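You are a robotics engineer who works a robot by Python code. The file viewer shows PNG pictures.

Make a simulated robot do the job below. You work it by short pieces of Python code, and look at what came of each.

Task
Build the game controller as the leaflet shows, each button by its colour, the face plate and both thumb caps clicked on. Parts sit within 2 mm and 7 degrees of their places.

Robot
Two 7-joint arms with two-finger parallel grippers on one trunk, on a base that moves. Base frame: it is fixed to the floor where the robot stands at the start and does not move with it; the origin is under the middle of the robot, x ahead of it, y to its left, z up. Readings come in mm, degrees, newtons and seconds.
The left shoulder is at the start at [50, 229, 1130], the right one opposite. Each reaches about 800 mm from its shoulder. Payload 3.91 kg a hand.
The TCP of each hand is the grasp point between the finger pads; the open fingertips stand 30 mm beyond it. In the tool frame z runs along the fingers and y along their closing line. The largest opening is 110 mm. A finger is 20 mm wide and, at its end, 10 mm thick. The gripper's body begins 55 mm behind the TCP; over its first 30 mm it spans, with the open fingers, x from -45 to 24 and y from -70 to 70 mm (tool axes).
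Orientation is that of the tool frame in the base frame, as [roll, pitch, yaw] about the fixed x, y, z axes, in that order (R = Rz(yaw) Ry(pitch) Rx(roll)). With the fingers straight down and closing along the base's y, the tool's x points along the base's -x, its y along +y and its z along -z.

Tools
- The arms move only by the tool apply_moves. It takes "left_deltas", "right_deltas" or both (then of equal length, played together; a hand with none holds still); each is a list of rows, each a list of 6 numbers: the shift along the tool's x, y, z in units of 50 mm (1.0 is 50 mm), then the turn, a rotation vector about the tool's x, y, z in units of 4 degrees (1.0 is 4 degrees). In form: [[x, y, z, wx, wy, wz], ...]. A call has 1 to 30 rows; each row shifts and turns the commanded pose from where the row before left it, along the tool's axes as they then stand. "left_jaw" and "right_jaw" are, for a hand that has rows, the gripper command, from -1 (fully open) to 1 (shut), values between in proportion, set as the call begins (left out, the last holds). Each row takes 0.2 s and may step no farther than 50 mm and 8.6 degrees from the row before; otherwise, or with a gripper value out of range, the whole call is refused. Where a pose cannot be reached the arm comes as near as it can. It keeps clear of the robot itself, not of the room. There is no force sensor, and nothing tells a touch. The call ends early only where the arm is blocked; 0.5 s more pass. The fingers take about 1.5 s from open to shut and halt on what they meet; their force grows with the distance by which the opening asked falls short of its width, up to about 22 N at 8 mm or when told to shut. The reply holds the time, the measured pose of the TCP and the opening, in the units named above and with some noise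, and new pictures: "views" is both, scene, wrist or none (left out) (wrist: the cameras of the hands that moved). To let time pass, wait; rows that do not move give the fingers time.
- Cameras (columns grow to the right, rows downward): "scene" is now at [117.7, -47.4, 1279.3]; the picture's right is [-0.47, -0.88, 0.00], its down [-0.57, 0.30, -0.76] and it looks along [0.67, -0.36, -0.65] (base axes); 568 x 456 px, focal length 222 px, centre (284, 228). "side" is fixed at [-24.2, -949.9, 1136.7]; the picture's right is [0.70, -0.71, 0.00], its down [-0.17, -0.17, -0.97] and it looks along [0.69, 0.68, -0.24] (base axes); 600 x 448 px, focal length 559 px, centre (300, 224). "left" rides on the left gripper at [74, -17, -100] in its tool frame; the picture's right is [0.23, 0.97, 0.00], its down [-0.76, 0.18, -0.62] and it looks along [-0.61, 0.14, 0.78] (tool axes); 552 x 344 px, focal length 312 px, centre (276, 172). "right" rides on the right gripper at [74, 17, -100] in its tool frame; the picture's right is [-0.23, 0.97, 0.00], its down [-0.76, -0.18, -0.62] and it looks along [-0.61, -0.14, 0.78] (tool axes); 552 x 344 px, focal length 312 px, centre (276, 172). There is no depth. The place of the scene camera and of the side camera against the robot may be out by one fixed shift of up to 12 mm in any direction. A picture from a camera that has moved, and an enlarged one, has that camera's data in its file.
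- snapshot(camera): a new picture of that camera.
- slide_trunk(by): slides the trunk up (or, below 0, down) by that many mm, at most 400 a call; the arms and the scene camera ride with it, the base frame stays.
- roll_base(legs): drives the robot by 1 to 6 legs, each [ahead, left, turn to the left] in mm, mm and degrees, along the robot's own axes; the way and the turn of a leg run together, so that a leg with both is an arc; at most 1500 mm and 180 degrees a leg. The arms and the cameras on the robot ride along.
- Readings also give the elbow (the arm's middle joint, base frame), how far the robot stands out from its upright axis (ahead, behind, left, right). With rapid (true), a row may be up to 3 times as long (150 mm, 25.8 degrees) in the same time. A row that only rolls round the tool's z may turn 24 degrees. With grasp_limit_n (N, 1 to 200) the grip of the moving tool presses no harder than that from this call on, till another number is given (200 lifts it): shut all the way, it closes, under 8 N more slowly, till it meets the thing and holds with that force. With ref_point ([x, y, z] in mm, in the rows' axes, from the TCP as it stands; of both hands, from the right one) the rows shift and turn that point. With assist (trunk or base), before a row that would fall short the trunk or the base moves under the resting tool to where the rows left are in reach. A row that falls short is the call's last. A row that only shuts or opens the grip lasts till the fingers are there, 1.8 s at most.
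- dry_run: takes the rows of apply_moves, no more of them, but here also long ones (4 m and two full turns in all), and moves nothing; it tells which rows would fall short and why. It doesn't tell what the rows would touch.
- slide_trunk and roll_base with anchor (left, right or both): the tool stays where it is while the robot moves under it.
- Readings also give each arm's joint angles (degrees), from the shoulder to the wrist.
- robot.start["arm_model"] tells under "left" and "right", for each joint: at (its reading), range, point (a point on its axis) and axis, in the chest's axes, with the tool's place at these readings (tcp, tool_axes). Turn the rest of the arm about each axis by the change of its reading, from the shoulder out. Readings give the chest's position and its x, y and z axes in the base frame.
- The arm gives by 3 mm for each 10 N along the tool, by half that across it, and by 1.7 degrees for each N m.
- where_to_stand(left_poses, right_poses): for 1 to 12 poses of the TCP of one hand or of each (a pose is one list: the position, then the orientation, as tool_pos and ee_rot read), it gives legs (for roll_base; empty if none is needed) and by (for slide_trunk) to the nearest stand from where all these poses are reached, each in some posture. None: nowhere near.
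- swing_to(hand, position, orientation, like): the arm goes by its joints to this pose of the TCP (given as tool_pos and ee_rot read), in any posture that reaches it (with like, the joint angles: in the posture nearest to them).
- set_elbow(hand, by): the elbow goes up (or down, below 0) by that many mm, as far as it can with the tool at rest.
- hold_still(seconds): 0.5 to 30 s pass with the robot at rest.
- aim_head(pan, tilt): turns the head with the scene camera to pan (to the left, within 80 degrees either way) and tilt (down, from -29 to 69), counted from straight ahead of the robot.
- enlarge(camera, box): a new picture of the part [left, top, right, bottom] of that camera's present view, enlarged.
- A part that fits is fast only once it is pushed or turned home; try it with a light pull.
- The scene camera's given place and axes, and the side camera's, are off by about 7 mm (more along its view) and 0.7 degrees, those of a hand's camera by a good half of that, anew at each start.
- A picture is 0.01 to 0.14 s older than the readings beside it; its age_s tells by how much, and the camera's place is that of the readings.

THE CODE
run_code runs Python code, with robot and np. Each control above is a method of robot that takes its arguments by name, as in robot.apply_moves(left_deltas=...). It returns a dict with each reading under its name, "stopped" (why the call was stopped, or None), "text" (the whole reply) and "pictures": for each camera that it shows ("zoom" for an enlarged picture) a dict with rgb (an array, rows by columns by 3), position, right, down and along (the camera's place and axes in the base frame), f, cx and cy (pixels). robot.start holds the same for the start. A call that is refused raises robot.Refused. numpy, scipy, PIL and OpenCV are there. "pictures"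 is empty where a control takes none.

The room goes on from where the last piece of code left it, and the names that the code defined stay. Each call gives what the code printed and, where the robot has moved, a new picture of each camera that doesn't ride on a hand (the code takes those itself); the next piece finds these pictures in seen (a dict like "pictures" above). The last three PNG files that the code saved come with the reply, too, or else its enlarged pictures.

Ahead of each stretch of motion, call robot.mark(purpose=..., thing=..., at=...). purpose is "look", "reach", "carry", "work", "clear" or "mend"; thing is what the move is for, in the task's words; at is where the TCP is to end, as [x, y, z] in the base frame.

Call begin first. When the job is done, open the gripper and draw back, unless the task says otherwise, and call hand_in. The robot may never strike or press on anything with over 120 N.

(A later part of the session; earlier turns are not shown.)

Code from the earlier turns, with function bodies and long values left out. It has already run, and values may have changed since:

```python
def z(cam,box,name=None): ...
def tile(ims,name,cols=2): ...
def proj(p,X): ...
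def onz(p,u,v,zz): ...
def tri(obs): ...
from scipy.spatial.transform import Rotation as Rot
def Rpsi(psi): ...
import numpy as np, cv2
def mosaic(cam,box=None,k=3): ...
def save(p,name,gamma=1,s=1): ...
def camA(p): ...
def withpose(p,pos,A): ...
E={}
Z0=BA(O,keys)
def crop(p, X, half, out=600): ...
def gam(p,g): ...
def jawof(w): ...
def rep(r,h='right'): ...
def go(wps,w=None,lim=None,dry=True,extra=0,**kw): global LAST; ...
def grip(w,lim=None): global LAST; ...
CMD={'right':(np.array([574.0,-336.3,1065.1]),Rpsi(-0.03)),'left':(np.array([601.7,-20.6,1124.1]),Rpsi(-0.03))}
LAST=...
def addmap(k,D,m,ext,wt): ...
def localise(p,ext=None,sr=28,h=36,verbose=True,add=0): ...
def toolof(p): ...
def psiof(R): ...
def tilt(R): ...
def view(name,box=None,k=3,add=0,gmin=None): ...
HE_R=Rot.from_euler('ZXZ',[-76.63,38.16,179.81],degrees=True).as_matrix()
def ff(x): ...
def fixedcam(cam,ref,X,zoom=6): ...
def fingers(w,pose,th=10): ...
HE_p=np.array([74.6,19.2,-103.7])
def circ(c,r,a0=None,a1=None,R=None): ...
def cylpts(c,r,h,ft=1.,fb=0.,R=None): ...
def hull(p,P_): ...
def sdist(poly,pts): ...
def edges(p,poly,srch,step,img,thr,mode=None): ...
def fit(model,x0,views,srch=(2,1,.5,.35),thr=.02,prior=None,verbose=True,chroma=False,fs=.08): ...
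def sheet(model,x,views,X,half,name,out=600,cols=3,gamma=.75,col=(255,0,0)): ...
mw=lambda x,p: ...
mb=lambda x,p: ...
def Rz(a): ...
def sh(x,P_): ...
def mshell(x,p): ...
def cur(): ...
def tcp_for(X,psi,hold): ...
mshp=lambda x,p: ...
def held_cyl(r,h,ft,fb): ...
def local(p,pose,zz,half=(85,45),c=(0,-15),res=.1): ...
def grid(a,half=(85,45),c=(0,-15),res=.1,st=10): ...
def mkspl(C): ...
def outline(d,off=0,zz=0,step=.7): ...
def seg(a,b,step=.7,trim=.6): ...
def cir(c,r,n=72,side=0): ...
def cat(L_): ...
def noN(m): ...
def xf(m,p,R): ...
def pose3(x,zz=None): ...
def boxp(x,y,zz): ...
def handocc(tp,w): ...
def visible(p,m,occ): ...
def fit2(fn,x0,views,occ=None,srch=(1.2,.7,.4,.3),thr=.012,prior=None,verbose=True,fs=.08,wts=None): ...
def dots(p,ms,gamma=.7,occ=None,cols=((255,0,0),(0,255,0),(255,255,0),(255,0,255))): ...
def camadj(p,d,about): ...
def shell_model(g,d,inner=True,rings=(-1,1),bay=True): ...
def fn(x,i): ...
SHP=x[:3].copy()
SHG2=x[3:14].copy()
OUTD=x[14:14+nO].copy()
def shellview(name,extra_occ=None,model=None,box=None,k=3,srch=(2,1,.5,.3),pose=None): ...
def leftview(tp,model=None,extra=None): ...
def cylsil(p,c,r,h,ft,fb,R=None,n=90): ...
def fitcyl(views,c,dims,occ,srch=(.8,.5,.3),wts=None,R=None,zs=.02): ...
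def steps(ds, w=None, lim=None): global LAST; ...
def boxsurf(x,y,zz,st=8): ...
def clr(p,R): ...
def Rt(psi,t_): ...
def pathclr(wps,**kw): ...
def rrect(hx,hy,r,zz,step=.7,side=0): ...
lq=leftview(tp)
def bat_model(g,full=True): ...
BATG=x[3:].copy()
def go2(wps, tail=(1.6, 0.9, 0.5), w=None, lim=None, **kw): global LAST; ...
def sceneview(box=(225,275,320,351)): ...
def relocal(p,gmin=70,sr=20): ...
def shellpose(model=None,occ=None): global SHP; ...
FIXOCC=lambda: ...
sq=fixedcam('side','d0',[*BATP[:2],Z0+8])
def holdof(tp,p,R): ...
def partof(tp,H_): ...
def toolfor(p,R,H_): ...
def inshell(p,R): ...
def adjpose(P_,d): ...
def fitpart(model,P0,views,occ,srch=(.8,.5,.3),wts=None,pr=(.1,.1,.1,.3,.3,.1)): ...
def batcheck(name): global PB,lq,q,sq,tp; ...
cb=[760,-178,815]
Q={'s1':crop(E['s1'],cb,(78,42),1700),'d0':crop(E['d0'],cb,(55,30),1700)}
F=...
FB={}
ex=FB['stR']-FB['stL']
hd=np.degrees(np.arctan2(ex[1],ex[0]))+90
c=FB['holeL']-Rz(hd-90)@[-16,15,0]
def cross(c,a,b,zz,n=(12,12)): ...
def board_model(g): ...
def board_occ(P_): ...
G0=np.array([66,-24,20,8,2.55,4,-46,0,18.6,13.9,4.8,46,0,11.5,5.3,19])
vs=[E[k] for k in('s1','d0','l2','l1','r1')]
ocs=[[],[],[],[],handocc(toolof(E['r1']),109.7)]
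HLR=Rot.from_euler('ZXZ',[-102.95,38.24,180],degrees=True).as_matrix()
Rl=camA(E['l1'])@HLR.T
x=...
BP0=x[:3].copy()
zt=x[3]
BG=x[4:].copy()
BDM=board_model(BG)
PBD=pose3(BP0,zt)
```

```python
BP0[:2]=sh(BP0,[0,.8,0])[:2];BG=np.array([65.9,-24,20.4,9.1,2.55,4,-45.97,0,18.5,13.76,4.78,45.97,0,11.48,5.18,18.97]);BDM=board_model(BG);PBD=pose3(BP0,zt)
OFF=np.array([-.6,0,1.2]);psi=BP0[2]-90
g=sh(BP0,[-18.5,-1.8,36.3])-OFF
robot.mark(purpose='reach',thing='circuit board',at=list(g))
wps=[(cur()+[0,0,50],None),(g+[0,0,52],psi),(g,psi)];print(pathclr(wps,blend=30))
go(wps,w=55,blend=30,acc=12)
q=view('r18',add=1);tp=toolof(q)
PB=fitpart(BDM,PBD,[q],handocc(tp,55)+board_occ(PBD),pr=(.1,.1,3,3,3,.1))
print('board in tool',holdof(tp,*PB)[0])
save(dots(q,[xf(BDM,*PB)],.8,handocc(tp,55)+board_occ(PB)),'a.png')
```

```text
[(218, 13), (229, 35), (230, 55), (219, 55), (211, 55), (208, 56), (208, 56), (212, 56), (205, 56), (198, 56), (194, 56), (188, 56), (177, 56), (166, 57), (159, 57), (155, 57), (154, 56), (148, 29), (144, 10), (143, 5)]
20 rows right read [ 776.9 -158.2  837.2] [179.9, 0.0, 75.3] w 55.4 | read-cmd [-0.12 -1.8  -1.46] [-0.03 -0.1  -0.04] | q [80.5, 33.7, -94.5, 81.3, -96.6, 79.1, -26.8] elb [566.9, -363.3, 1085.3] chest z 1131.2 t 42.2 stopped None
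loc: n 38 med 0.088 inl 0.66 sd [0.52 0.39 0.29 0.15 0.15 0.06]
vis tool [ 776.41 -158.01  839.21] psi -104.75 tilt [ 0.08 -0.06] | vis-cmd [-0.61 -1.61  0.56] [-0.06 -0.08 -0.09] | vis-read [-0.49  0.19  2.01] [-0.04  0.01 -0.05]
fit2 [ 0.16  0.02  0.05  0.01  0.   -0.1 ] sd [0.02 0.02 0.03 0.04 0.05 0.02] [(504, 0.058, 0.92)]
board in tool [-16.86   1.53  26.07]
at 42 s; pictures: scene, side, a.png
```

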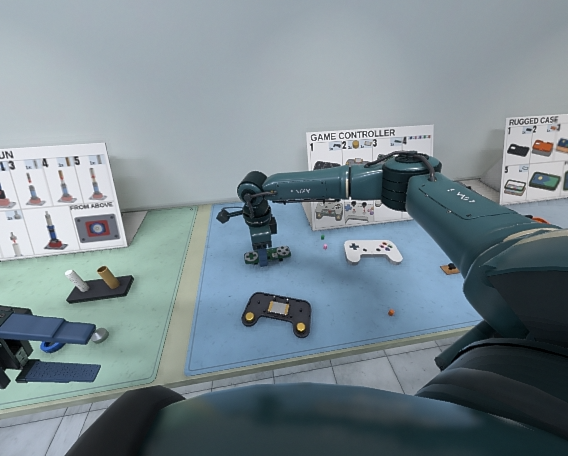

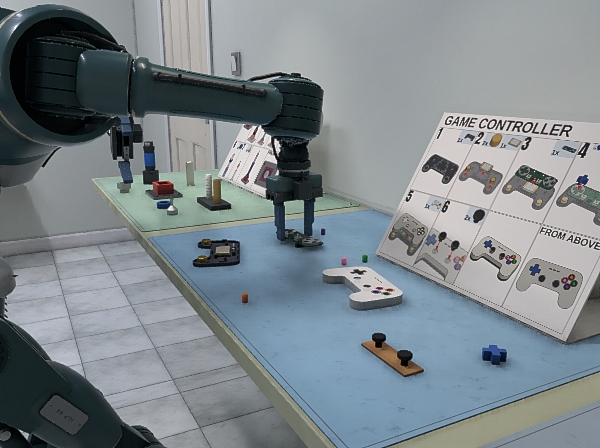

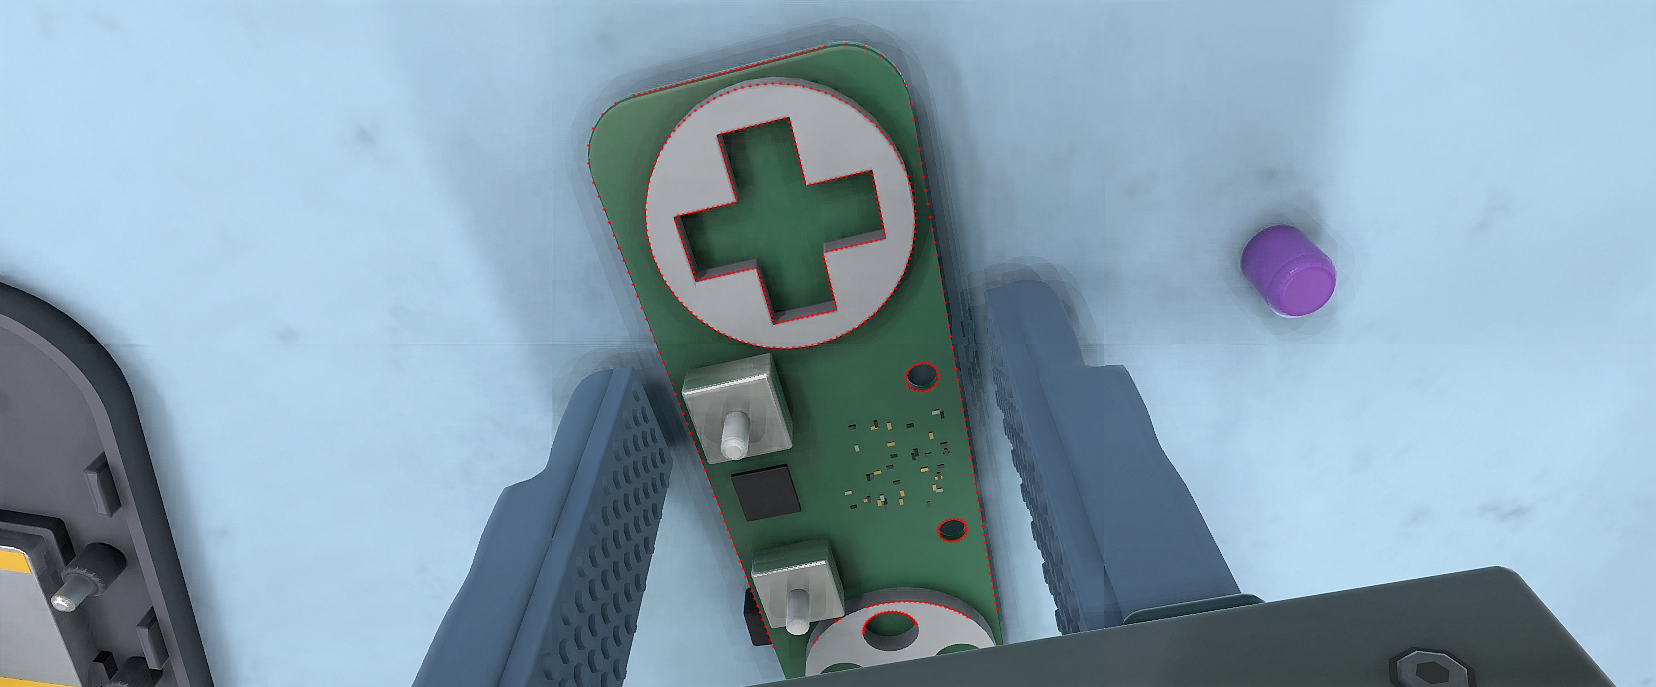

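```python
d=tp[1]@[2.5,-.25,-.5]
steps([tuple(d*.6),tuple(d*.4)])
grip(0,lim=14)
assert 41<LAST['right_gripper_width']<45.5
w=LAST['right_gripper_width']
p=mosaic('right',None,3);cp_=cur()+[-.6,-1,.8];q0=withpose(p,cp_+CMD['right'][1]@HE_p,CMD['right'][1]@HE_R)
# board in the camera's frame, then the holes
tp=toolof(q0);PB=fitpart(BDM,PBD,[q0],handocc(tp,w)+board_occ(PBD),srch=(2,1,.5,.3),pr=(.05,.05,.05,1,1,.1))
HD=holdof(tp,*PB);print('hold',HD[0],Rot.from_matrix(HD[1]).as_euler('xyz',degrees=True))
zs=[]
for hx_ in(-16,16):
    uv=proj(q0,PB[0]+PB[1]@[hx_,15,0])/3;x0,y0=round(uv[0]-46),round(uv[1]-28)
    zq=withpose(z('right',[x0,y0,x0+92,y0+57]),q0['position'],camA(q0));zs.append(zq)
    x=fit2(lambda x,i:(zq,xf(cir([x[0],x[1],0],x[2],48),*PB)),[hx_,15,2.55],[zq],srch=(.4,.3,.2),thr=.006)
    zs[-1]=dots(crop(zq,PB[0]+PB[1]@[hx_,15,0],(8,6),700),[xf(cir([x[0],x[1],0],x[2],48),*PB)],.6)
# pins
vs=[E[k] for k in('r14','r15','r16','r17')];PIN={}
for s_ in(-1,1):
    c=sh(SHP,[16*s_,15,10]);v2=[E['r15'],E['l3'],E['s2']]
    c2=fitcyl(v2,c,(2,6,.9,0),[],srch=(.5,.3,.2),zs=5);PIN[s_]=inshell(c2,np.eye(3))[0];print('pin',PIN[s_])
    zs.append(dots(crop(E['r15'],c+[0,0,3],(8,6),700),[cylsil(E['r15'],c2,2,6,.9,0)],.7))
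tile(zs,'a.png')
```

```text
right read [ 776.9 -155.2  837.3] [179.8, 0.1, 75.3] w 55.4 | read-cmd [-0.52 -1.28 -1.86] [-0.15 -0.17 -0.04] | q [82.1, 33.3, -96.4, 81.4, -95.3, 78.4, -26.4] elb [565.7, -361.0, 1090.5] chest z 1129.2 t 43.1 stopped None
right read [ 776.9 -155.2  837.5] [179.8, 0.1, 75.3] w 43.6 | read-cmd [-0.52 -1.28 -1.66] [-0.15 -0.17 -0.04] | q [82.0, 33.3, -96.3, 81.4, -95.3, 78.4, -26.4] elb [565.7, -361.0, 1090.5] chest z 1129.4 t 43.9 stopped None
fit2 [-0.11  0.23 -0.18  0.13 -0.05  0.17] sd [0.02 0.03 0.06 0.06 0.1  0.03] [(454, 0.068, 0.93)]
hold [-19.84   1.63  27.03] [-179.98   -0.14  179.83]
fit2 [-15.88  14.98   2.46] sd [0.04 0.04 0.03] [(47, 0.023, 0.89)]
fit2 [16.   14.98  2.4 ] sd [0.04 0.04 0.03] [(48, 0.016, 1.0)]
fit2 [ 0.01 -0.05 -0.03] sd [0.02 0.03 0.02] [(86, 0.038, 0.94), (79, 0.146, 0.52), (83, 0.176, 0.42)]
pin [-15.97  15.04   9.97]
fit2 [ 0.07  0.02 -0.02] sd [0.02 0.02 0.02] [(86, 0.029, 0.93), (79, 0.105, 0.67), (86, 0.144, 0.51)]
pin [15.94 15.04  9.98]
at 44 s; pictures: scene, side, a.png
```

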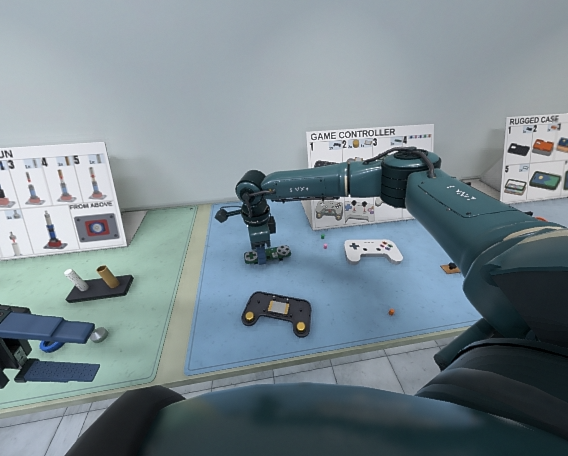

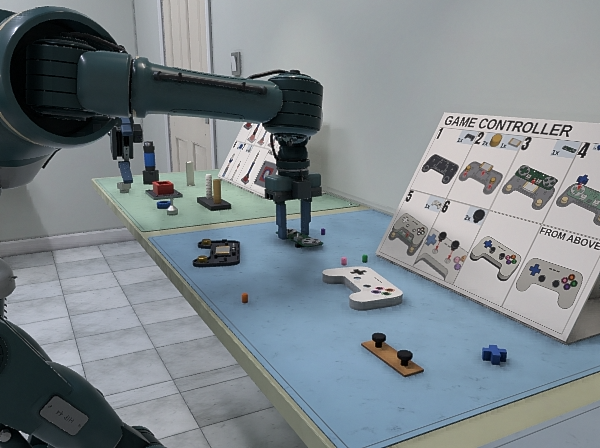

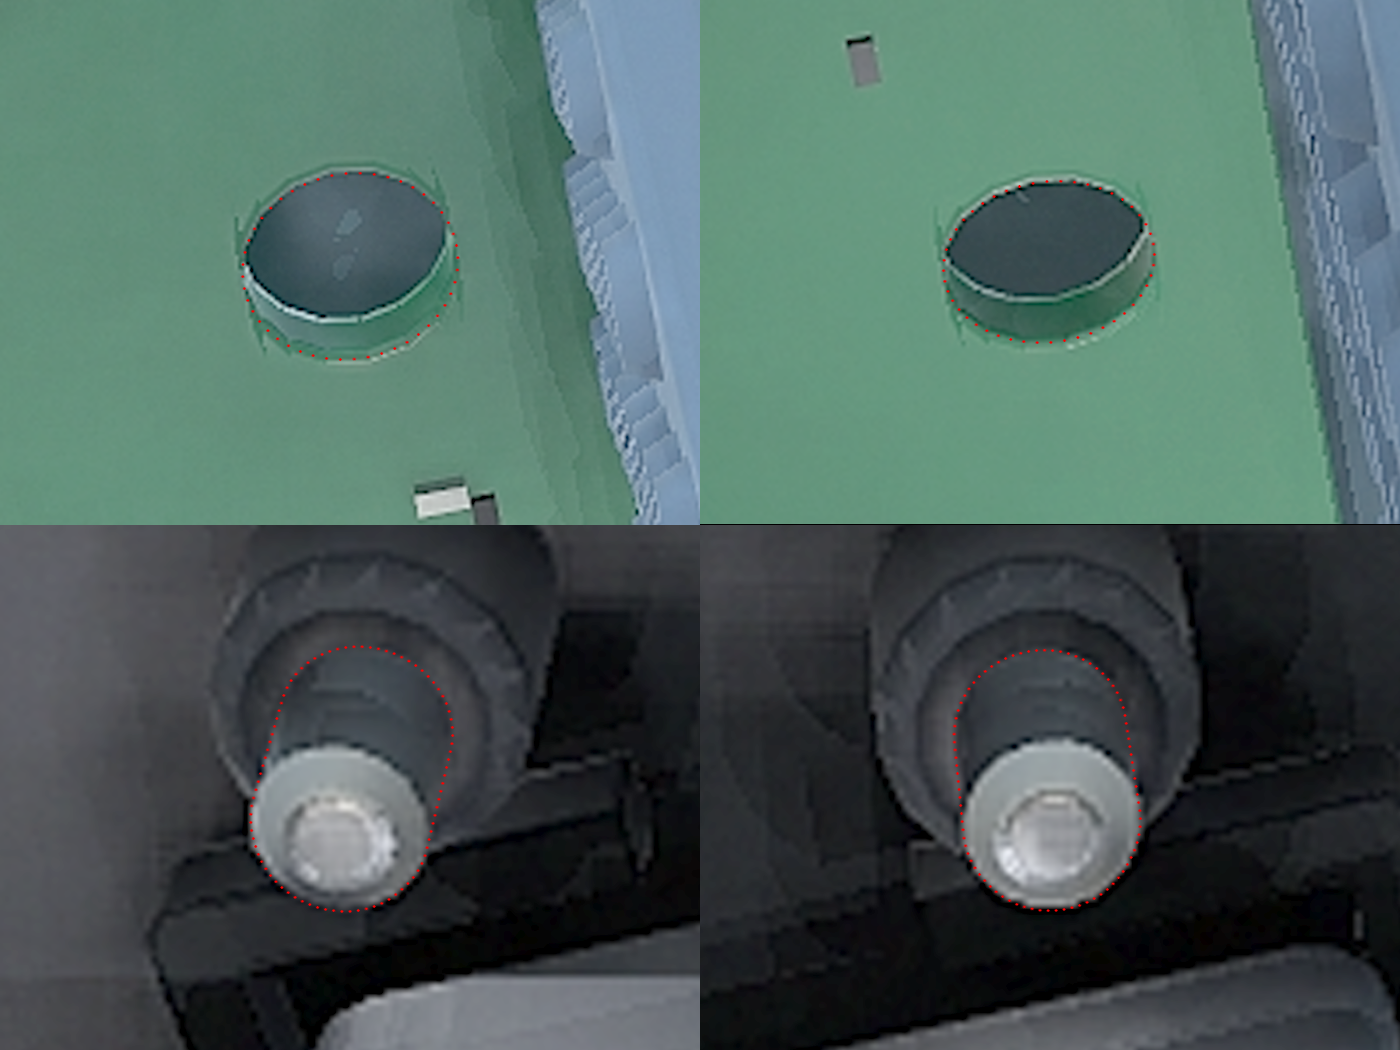

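```python
BG[4]=2.44;BDM=board_model(BG)
SM=shell_model(SHG2,OUTD,rings=(),bay=False)
vs=shellpose();E['s3'],E['l4']=vs[:2]
print('battery',inshell(*fitpart(bat_model(BATG,False),(sh(SHP,[0,-6,2.3]),Rz(SHP[2]-90)),vs,[])))
Rb=Rz(SHP[2]-90);seat=sh(SHP,[0,0,11.6]);OFF=np.array([-.4,-.9,1.1])
gp,gR=toolfor(seat+[0,0,8.5],Rb,HD);gp=gp-OFF;print(psiof(gR),tilt(gR));gR=Rpsi(psiof(gR))
robot.mark(purpose='carry',thing='circuit board',at=list(gp))
go([(cur()+[0,0,36],None),(gp+[0,0,26],gR),(gp,gR)],blend=22,acc=10,vmax=36,wmax=6)
def boardcheck(name):
    global q,tp,lq,sq,PB
    hb=[b@HD[1].T+HD[0] for b in [boxp((-66.3,66.3),(-24.3,20.7),(-1.9,.2))]+board_occ((np.zeros(3),np.eye(3)))]
    q=shellview(name,hb);tp=toolof(q);PB=partof(tp,HD);print('by hold',*inshell(*PB));w=LAST['right_gripper_width']
    hw=[b@tp[1].T+tp[0] for b in hb]
    lq=leftview(tp,extra=hw);sq=fixedcam('side','d0',PB[0])
    PB=fitpart(BDM,PB,[q,lq,sq],handocc(tp,w)+FIXOCC()+board_occ(PB),wts=[1,.7,.6]);print('fit',*inshell(*PB))
    oc=handocc(tp,w)+FIXOCC()
    tile([dots(crop(p,PB[0],hf,900),[xf(BDM,*PB),xf(SM,*pose3(SHP))],.6,oc+hw[1:]) for p,hf in((q,(70,52)),(lq,(70,52)),(sq,(45,33)))]+[dots(crop(q,PB[0]+PB[1]@[0,15,0],(24,18),900),[xf(cat([cir([s_*16,15,16],1.1,24) for s_ in(-1,1)]),*pose3(SHP))],.6)],'a.png')
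boardcheck('r19')
```

```text
loc: n 279 med 0.046 inl 0.87 sd [0.07 0.08 0.06 0.01 0.01 0.  ]
loc: n 254 med 0.041 inl 0.88 sd [0.04 0.03 0.05 0.   0.   0.  ]
fit2 [ 613.91 -132.    -40.11] sd [0.01 0.01 0.01] [(1436, 0.038, 0.95), (1394, 0.029, 0.96), (1190, 0.072, 0.77)]
shell moved by [ 0.01  0.02 -0.01]
fit2 [ 0.26  0.01 -0.07  0.06 -0.15  0.1 ] sd [0.03 0.03 0.02 0.08 0.09 0.08] [(110, 0.052, 0.83), (154, 0.055, 0.83), (158, 0.136, 0.56)]
battery (array([-0.17, -5.81,  2.23]), array([0.08, 0.14, 0.1 ]))
-130.27515985022774 [-0.1  -0.09]
10 rows right read [ 625.3 -114.9  847.5] [-179.8, 0.0, 49.5] w 43.6 | read-cmd [-0.64 -0.03 -2.04] [ 0.13  0.15 -0.22] | q [81.9, 41.5, -98.4, 117.9, -101.8, 80.7, 28.2] elb [542.6, -402.0, 1091.4] chest z 1128.0 t 46.2 stopped None
fit2 [-0.6   0.49 -0.73 -0.07 -0.07 -0.21] sd [0.01 0.02 0.08 0.06 0.08 0.02] [(599, 0.018, 0.95)]
vis tool [ 624.9  -115.24  849.91] psi -130.48 tilt [ 0.07 -0.07] | vis-cmd [-1.04 -0.37  0.37] [-0.07 -0.07 -0.21]
by hold [-0.05 -0.85 19.32] [ 0.11  0.13 -0.21]
fit2 [0.05 0.01 0.07 0.13 0.28 0.  ] sd [0.01 0.01 0.01 0.03 0.03 0.01] [(452, 0.071, 0.91), (638, 0.044, 0.93), (689, 0.049, 0.85)]
fit [-0.09 -0.82 19.39] [-0.18  0.05 -0.2 ]
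at 46 s; pictures: scene, side, a.png
```

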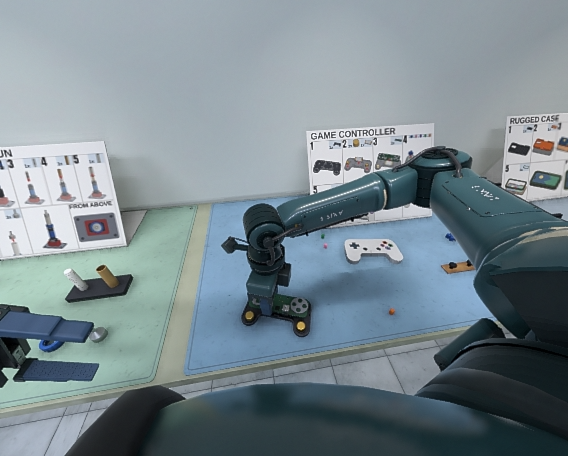

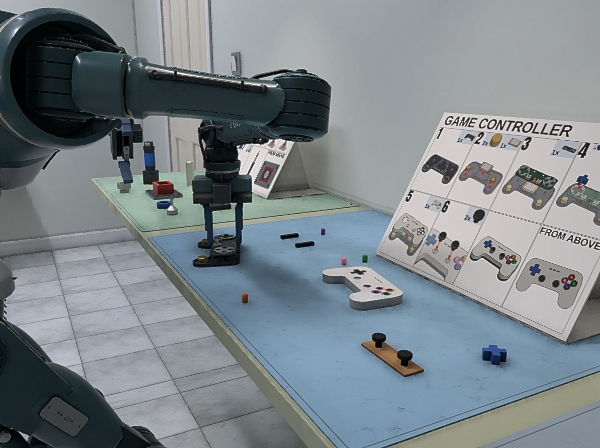

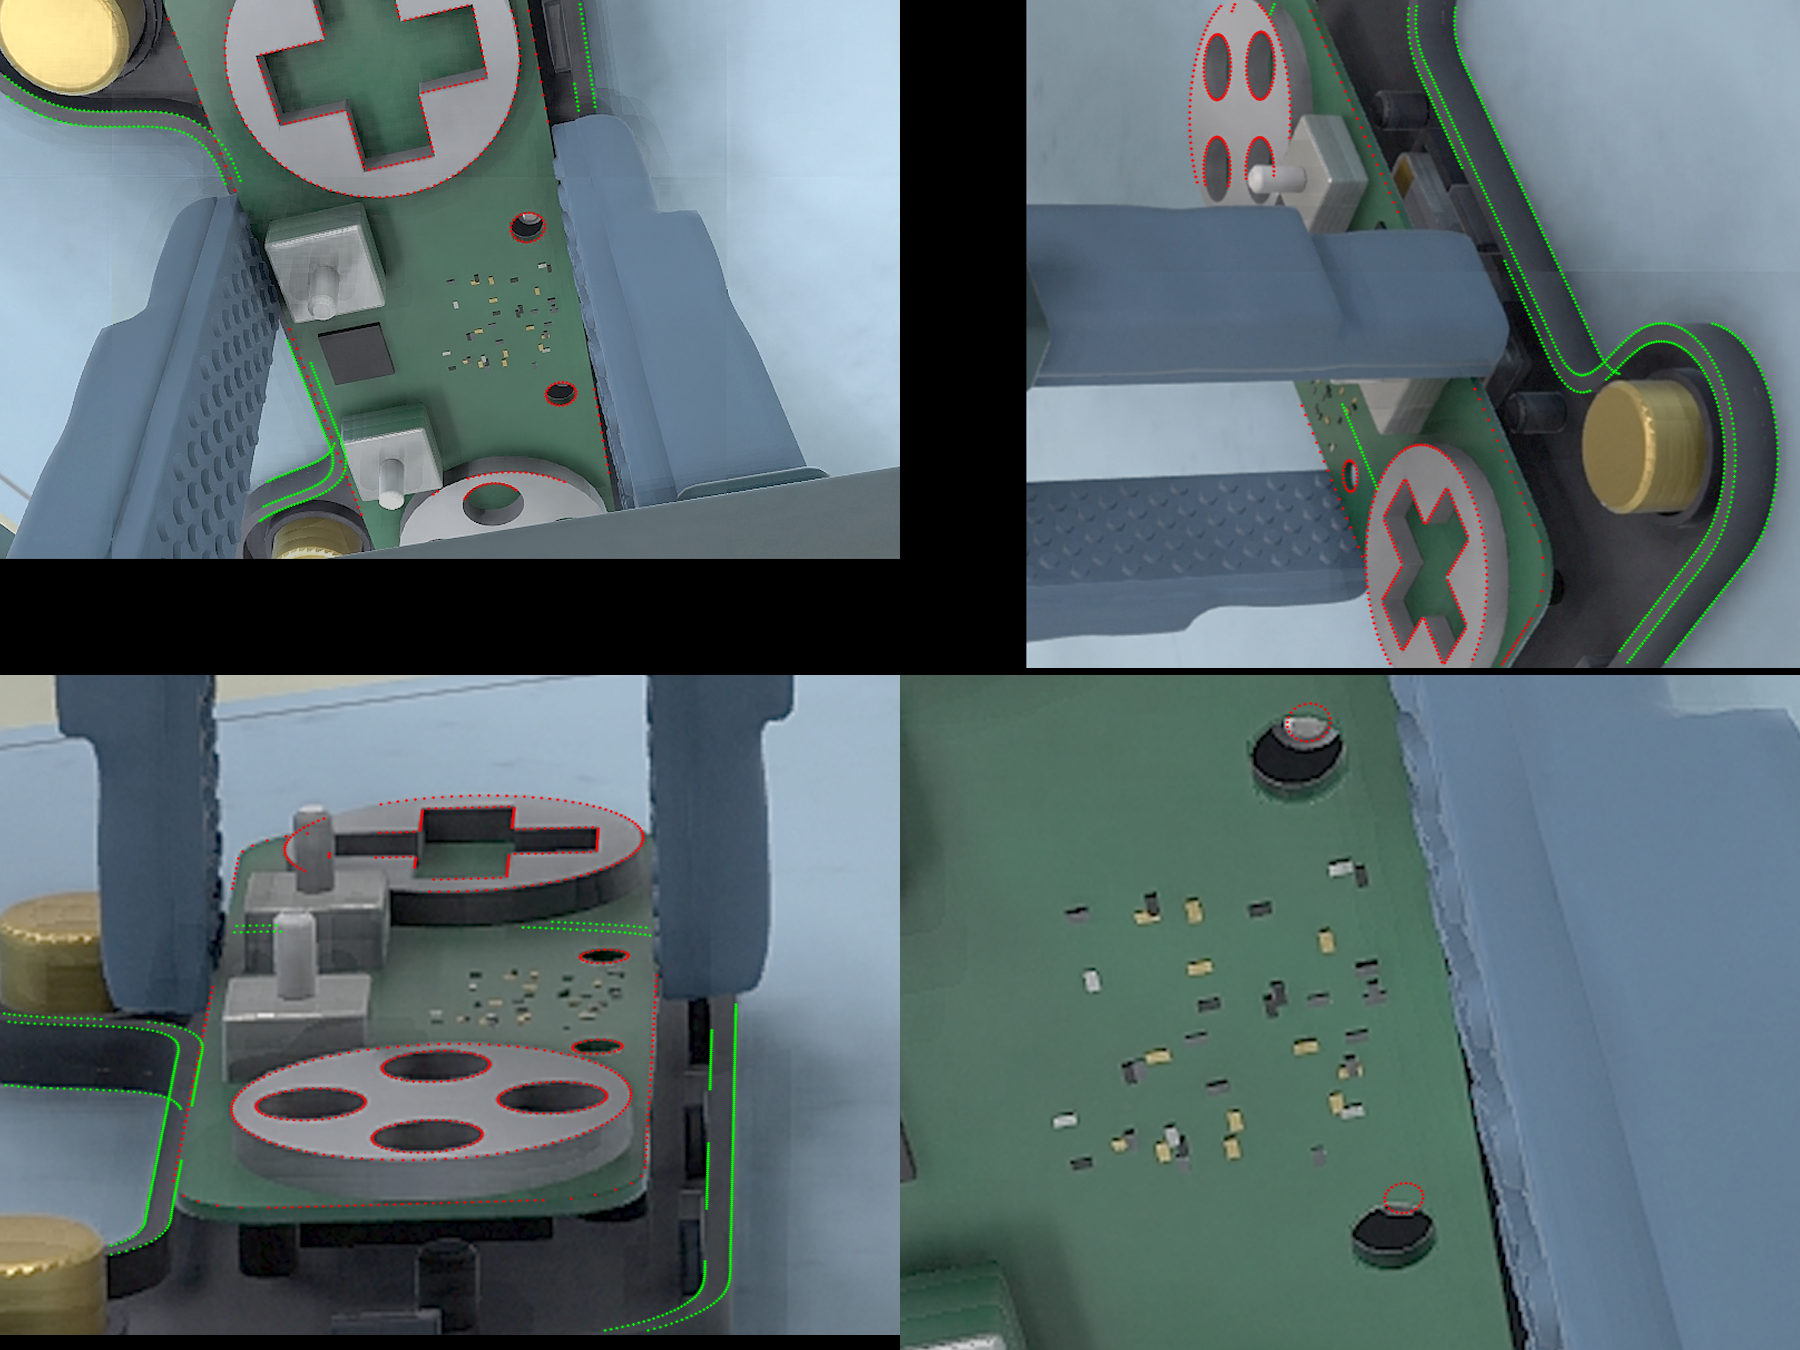

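```python
HD=holdof(tp,*PB);OFF=tp[0]-cur()
e=seat+[0,0,5.0]-PB[0];print(e)
steps([(e[0],e[1],-.6,.2),(0,0,(e[2]+.6)/2),(0,0,(e[2]+.6)/2)])
boardcheck('r20')
```

```text
[ 0.57 -0.59 -2.79]
right read [ 625.8 -114.9  846.8] [-179.8, 0.0, 49.5] w 43.6 | read-cmd [-0.71  0.56  0.05] [ 0.13  0.15 -0.42] | q [81.7, 41.5, -98.5, 117.6, -102.1, 80.5, 27.9] elb [542.6, -399.8, 1089.7] chest z 1128.0 t 47.3 stopped None
fit2 [ 0.92 -0.13  0.57 -0.06 -0.1  -0.37] sd [0.02 0.02 0.08 0.06 0.08 0.02] [(658, 0.02, 0.93)]
vis tool [ 626.33 -115.93  847.69] psi -130.44 tilt [ 0.1  -0.07] | vis-cmd [-0.18 -0.47  0.94] [-0.06 -0.1  -0.37]
by hold [-0.49  0.75 17.17] [-0.16  0.07 -0.16]
fit2 [ 0.01  0.01  0.04 -0.   -0.02 -0.01] sd [0.01 0.01 0.01 0.03 0.03 0.01] [(450, 0.069, 0.87), (638, 0.044, 0.93), (685, 0.05, 0.83)]
fit [-0.51  0.75 17.21] [-0.14  0.08 -0.18]
at 47 s; pictures: scene, side, a.png
```

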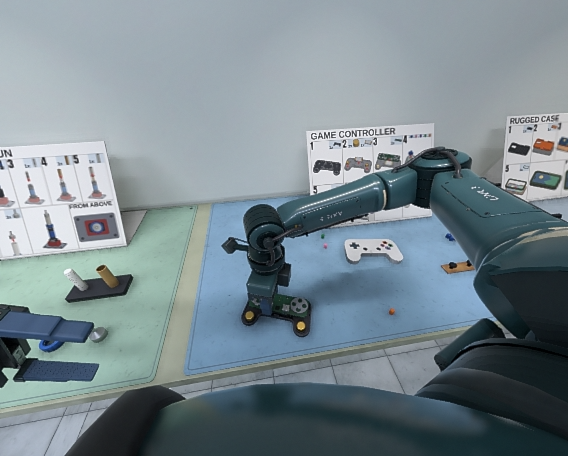

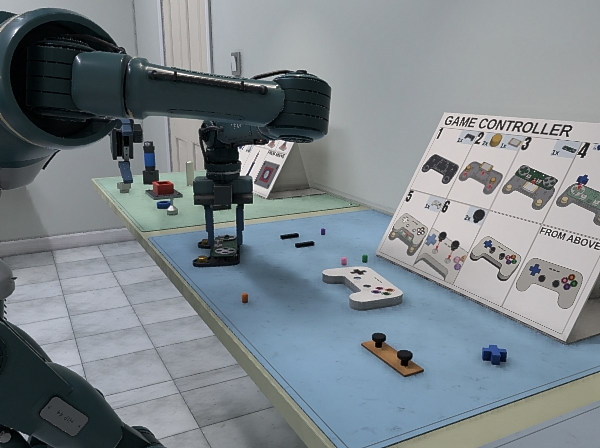

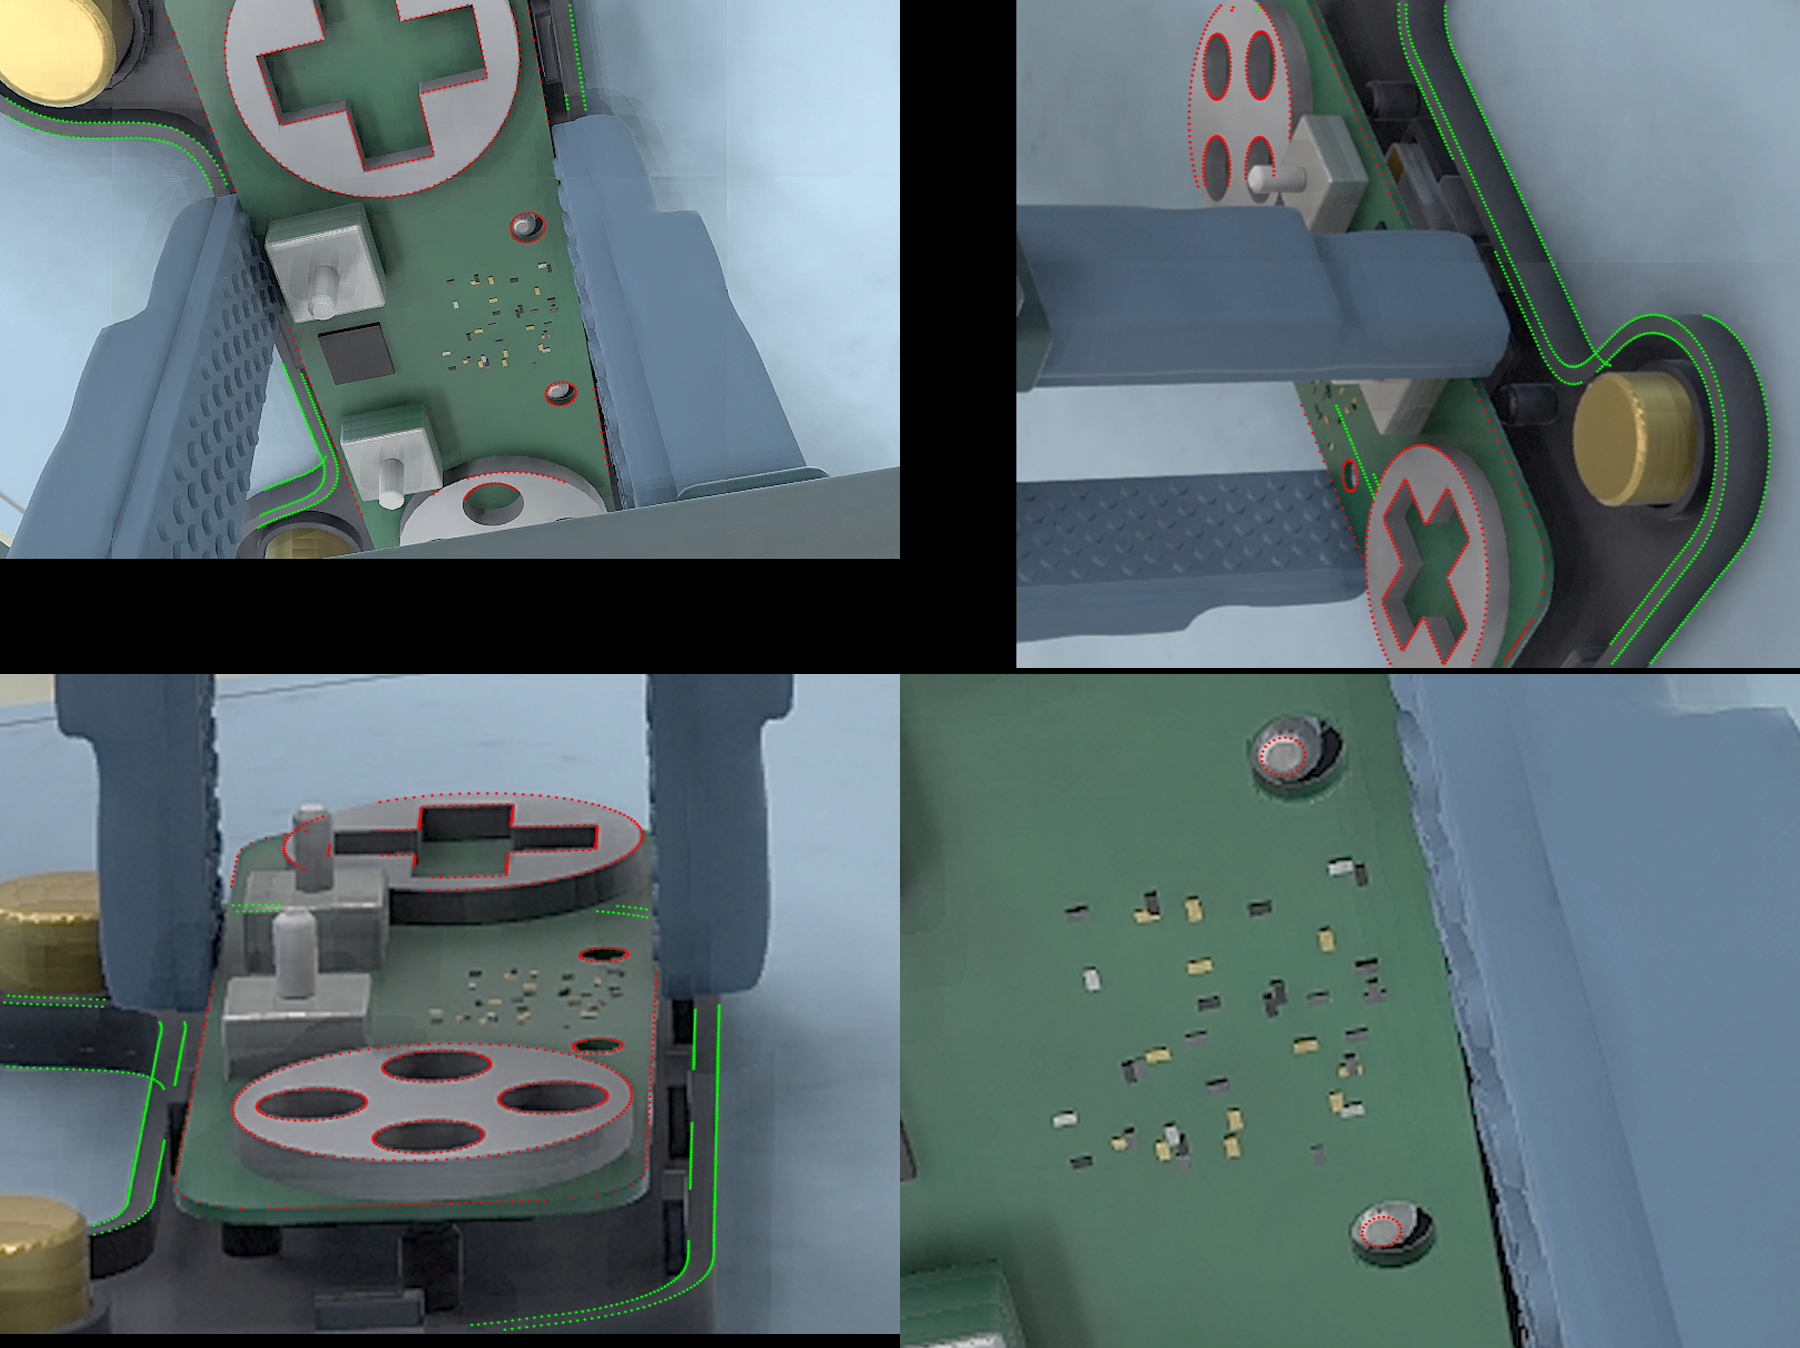

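```python
OFF=tp[0]-cur();OM=np.array([-.35,-.7,1.05])
e=seat+[0,0,.15]-PB[0]+(OFF-OM);print(e)
steps([(e[0],e[1],-.4),(0,0,-1.4),(0,0,-1.5),(0,0,-1.3),(0,0,e[2]+4.6)])
boardcheck('r21')
```

```text
[-0.73  0.32 -5.57]
right read [ 626.1 -114.6  839.7] [-179.8, 0.0, 49.5] w 43.6 | read-cmd [ 0.32  0.53 -1.48] [ 0.13  0.15 -0.42] | q [81.1, 41.3, -98.9, 117.3, -102.9, 80.0, 28.0] elb [542.6, -398.8, 1084.3] chest z 1128.0 t 48.5 stopped None
fit2 [ 0.25 -0.09  0.01 -0.13 -0.11 -0.35] sd [0.01 0.02 0.08 0.06 0.08 0.02] [(660, 0.017, 0.97)]
vis tool [ 625.8  -115.63  842.14] psi -130.42 tilt [ 0.11 -0.13] | vis-cmd [ 0.02 -0.5   0.95] [-0.13 -0.11 -0.35]
by hold [-0.36  0.18 11.63] [-0.12  0.03 -0.15]
fit2 [ 0.01 -0.02  0.01  0.04  0.01 -0.01] sd [0.01 0.01 0.01 0.03 0.03 0.01] [(450, 0.08, 0.76), (632, 0.04, 0.91), (680, 0.048, 0.85)]
fit [-0.35  0.2  11.64] [-0.15  0.05 -0.15]
at 49 s; pictures: scene, side, a.png
```

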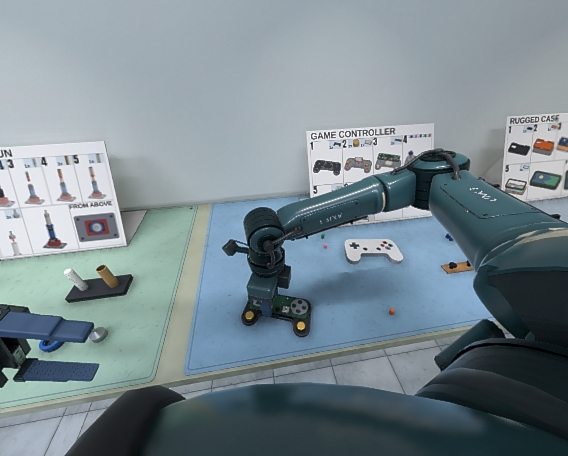

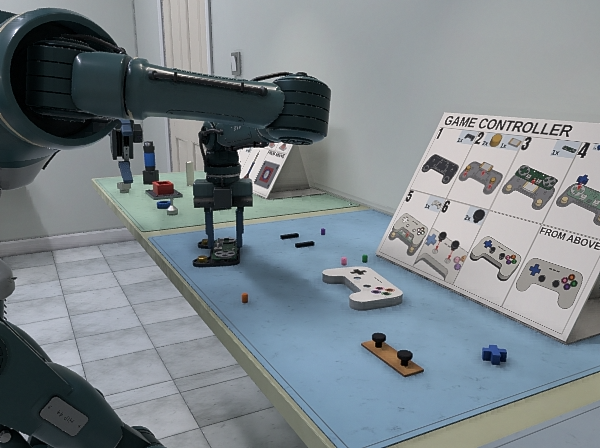

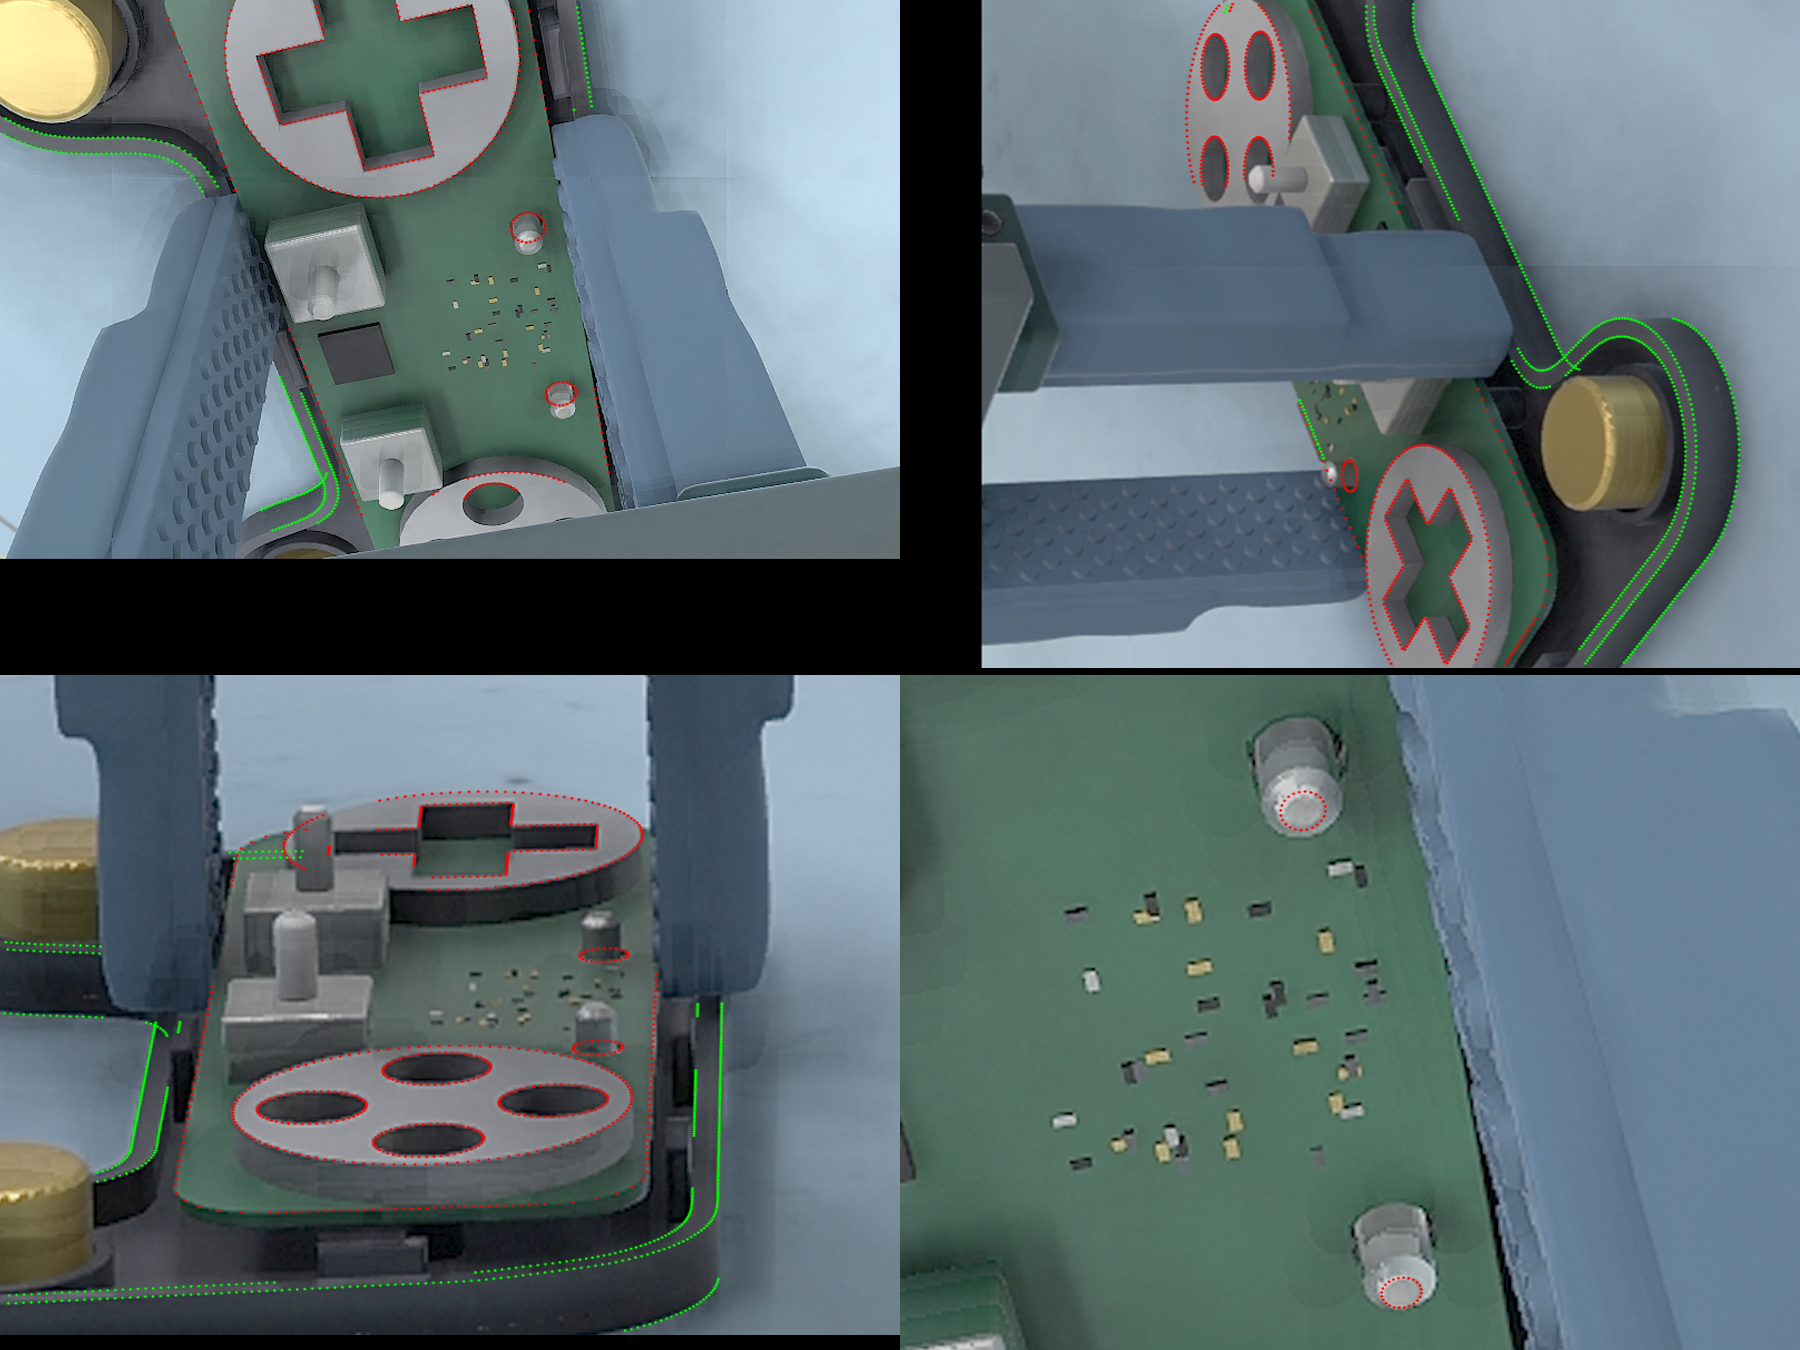

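```python
robot.mark(purpose='clear',thing='circuit board',at=list(cur()))
grip(52)
def dpad_model(g):
    a,b,h=g;L_=[cross((0,0),a,b,h)]
    m=cross((0,0),a,b,0);L_.append((m[0],m[1],np.c_[m[1][:,1],-m[1][:,0],0*m[1][:,0]]))
    return cat(L_)
def dpad_occ(P_,g): return [b@P_[1].T+P_[0] for b in(boxp((-g[0]+.3,g[0]-.3),(-g[1]+.3,g[1]-.3),(.3,g[2]-.3)),boxp((-g[1]+.3,g[1]-.3),(-g[0]+.3,g[0]-.3),(.3,g[2]-.3)))]
c=onz(E['s0'],1370,204,Z0+13.5);print(c)
dz=fixedcam('side','d0',c)
vs=[E['s0'],E['s1'],dz,E['l2']]
u1=onz(E['d0'],1450*1.5,660*1.5,Z0+13.5);u2=onz(E['d0'],1480*1.5,660*1.5,Z0+13.5);hd=np.degrees(np.arctan2(*(u2-u1)[1::-1]));print(hd)
x=fit2(lambda x,i:(vs[i],xf(dpad_model(x[3:]),*pose3(x))),[c[0],c[1],hd,13.3,4.3,13.5],vs,occ=lambda x,i:dpad_occ(pose3(x),x[3:]),srch=(2,1.2,.7,.4,.3))
DP0=x[:3].copy();DG=x[3:].copy()
tile([dots(crop(p,[*DP0[:2],Z0+7],(22,17),800),[xf(dpad_model(DG),*pose3(DP0))],occ=dpad_occ(pose3(DP0),DG)) for p in vs],'a.png')
```

```text
right read [ 626.5 -114.4  839.8] [-179.9, 0.0, 49.5] w 51.9 | read-cmd [ 0.72  0.73 -1.38] [ 0.06  0.08 -0.42] | q [81.0, 41.3, -99.0, 117.2, -103.0, 80.0, 28.0] elb [542.6, -398.8, 1084.3] chest z 1128.0 t 49.1 stopped None
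[ 570.72 -694.82  817.06]
-46.084198884745135
fit2 [ 571.72 -697.46  -54.38   13.13    4.41   13.17] sd [0.02 0.02 0.1  0.02 0.02 0.02] [(180, 0.186, 0.43), (199, 0.208, 0.36), (196, 0.073, 0.7), (196, 0.238, 0.33)]
at 49 s; pictures: scene, side, a.png
```

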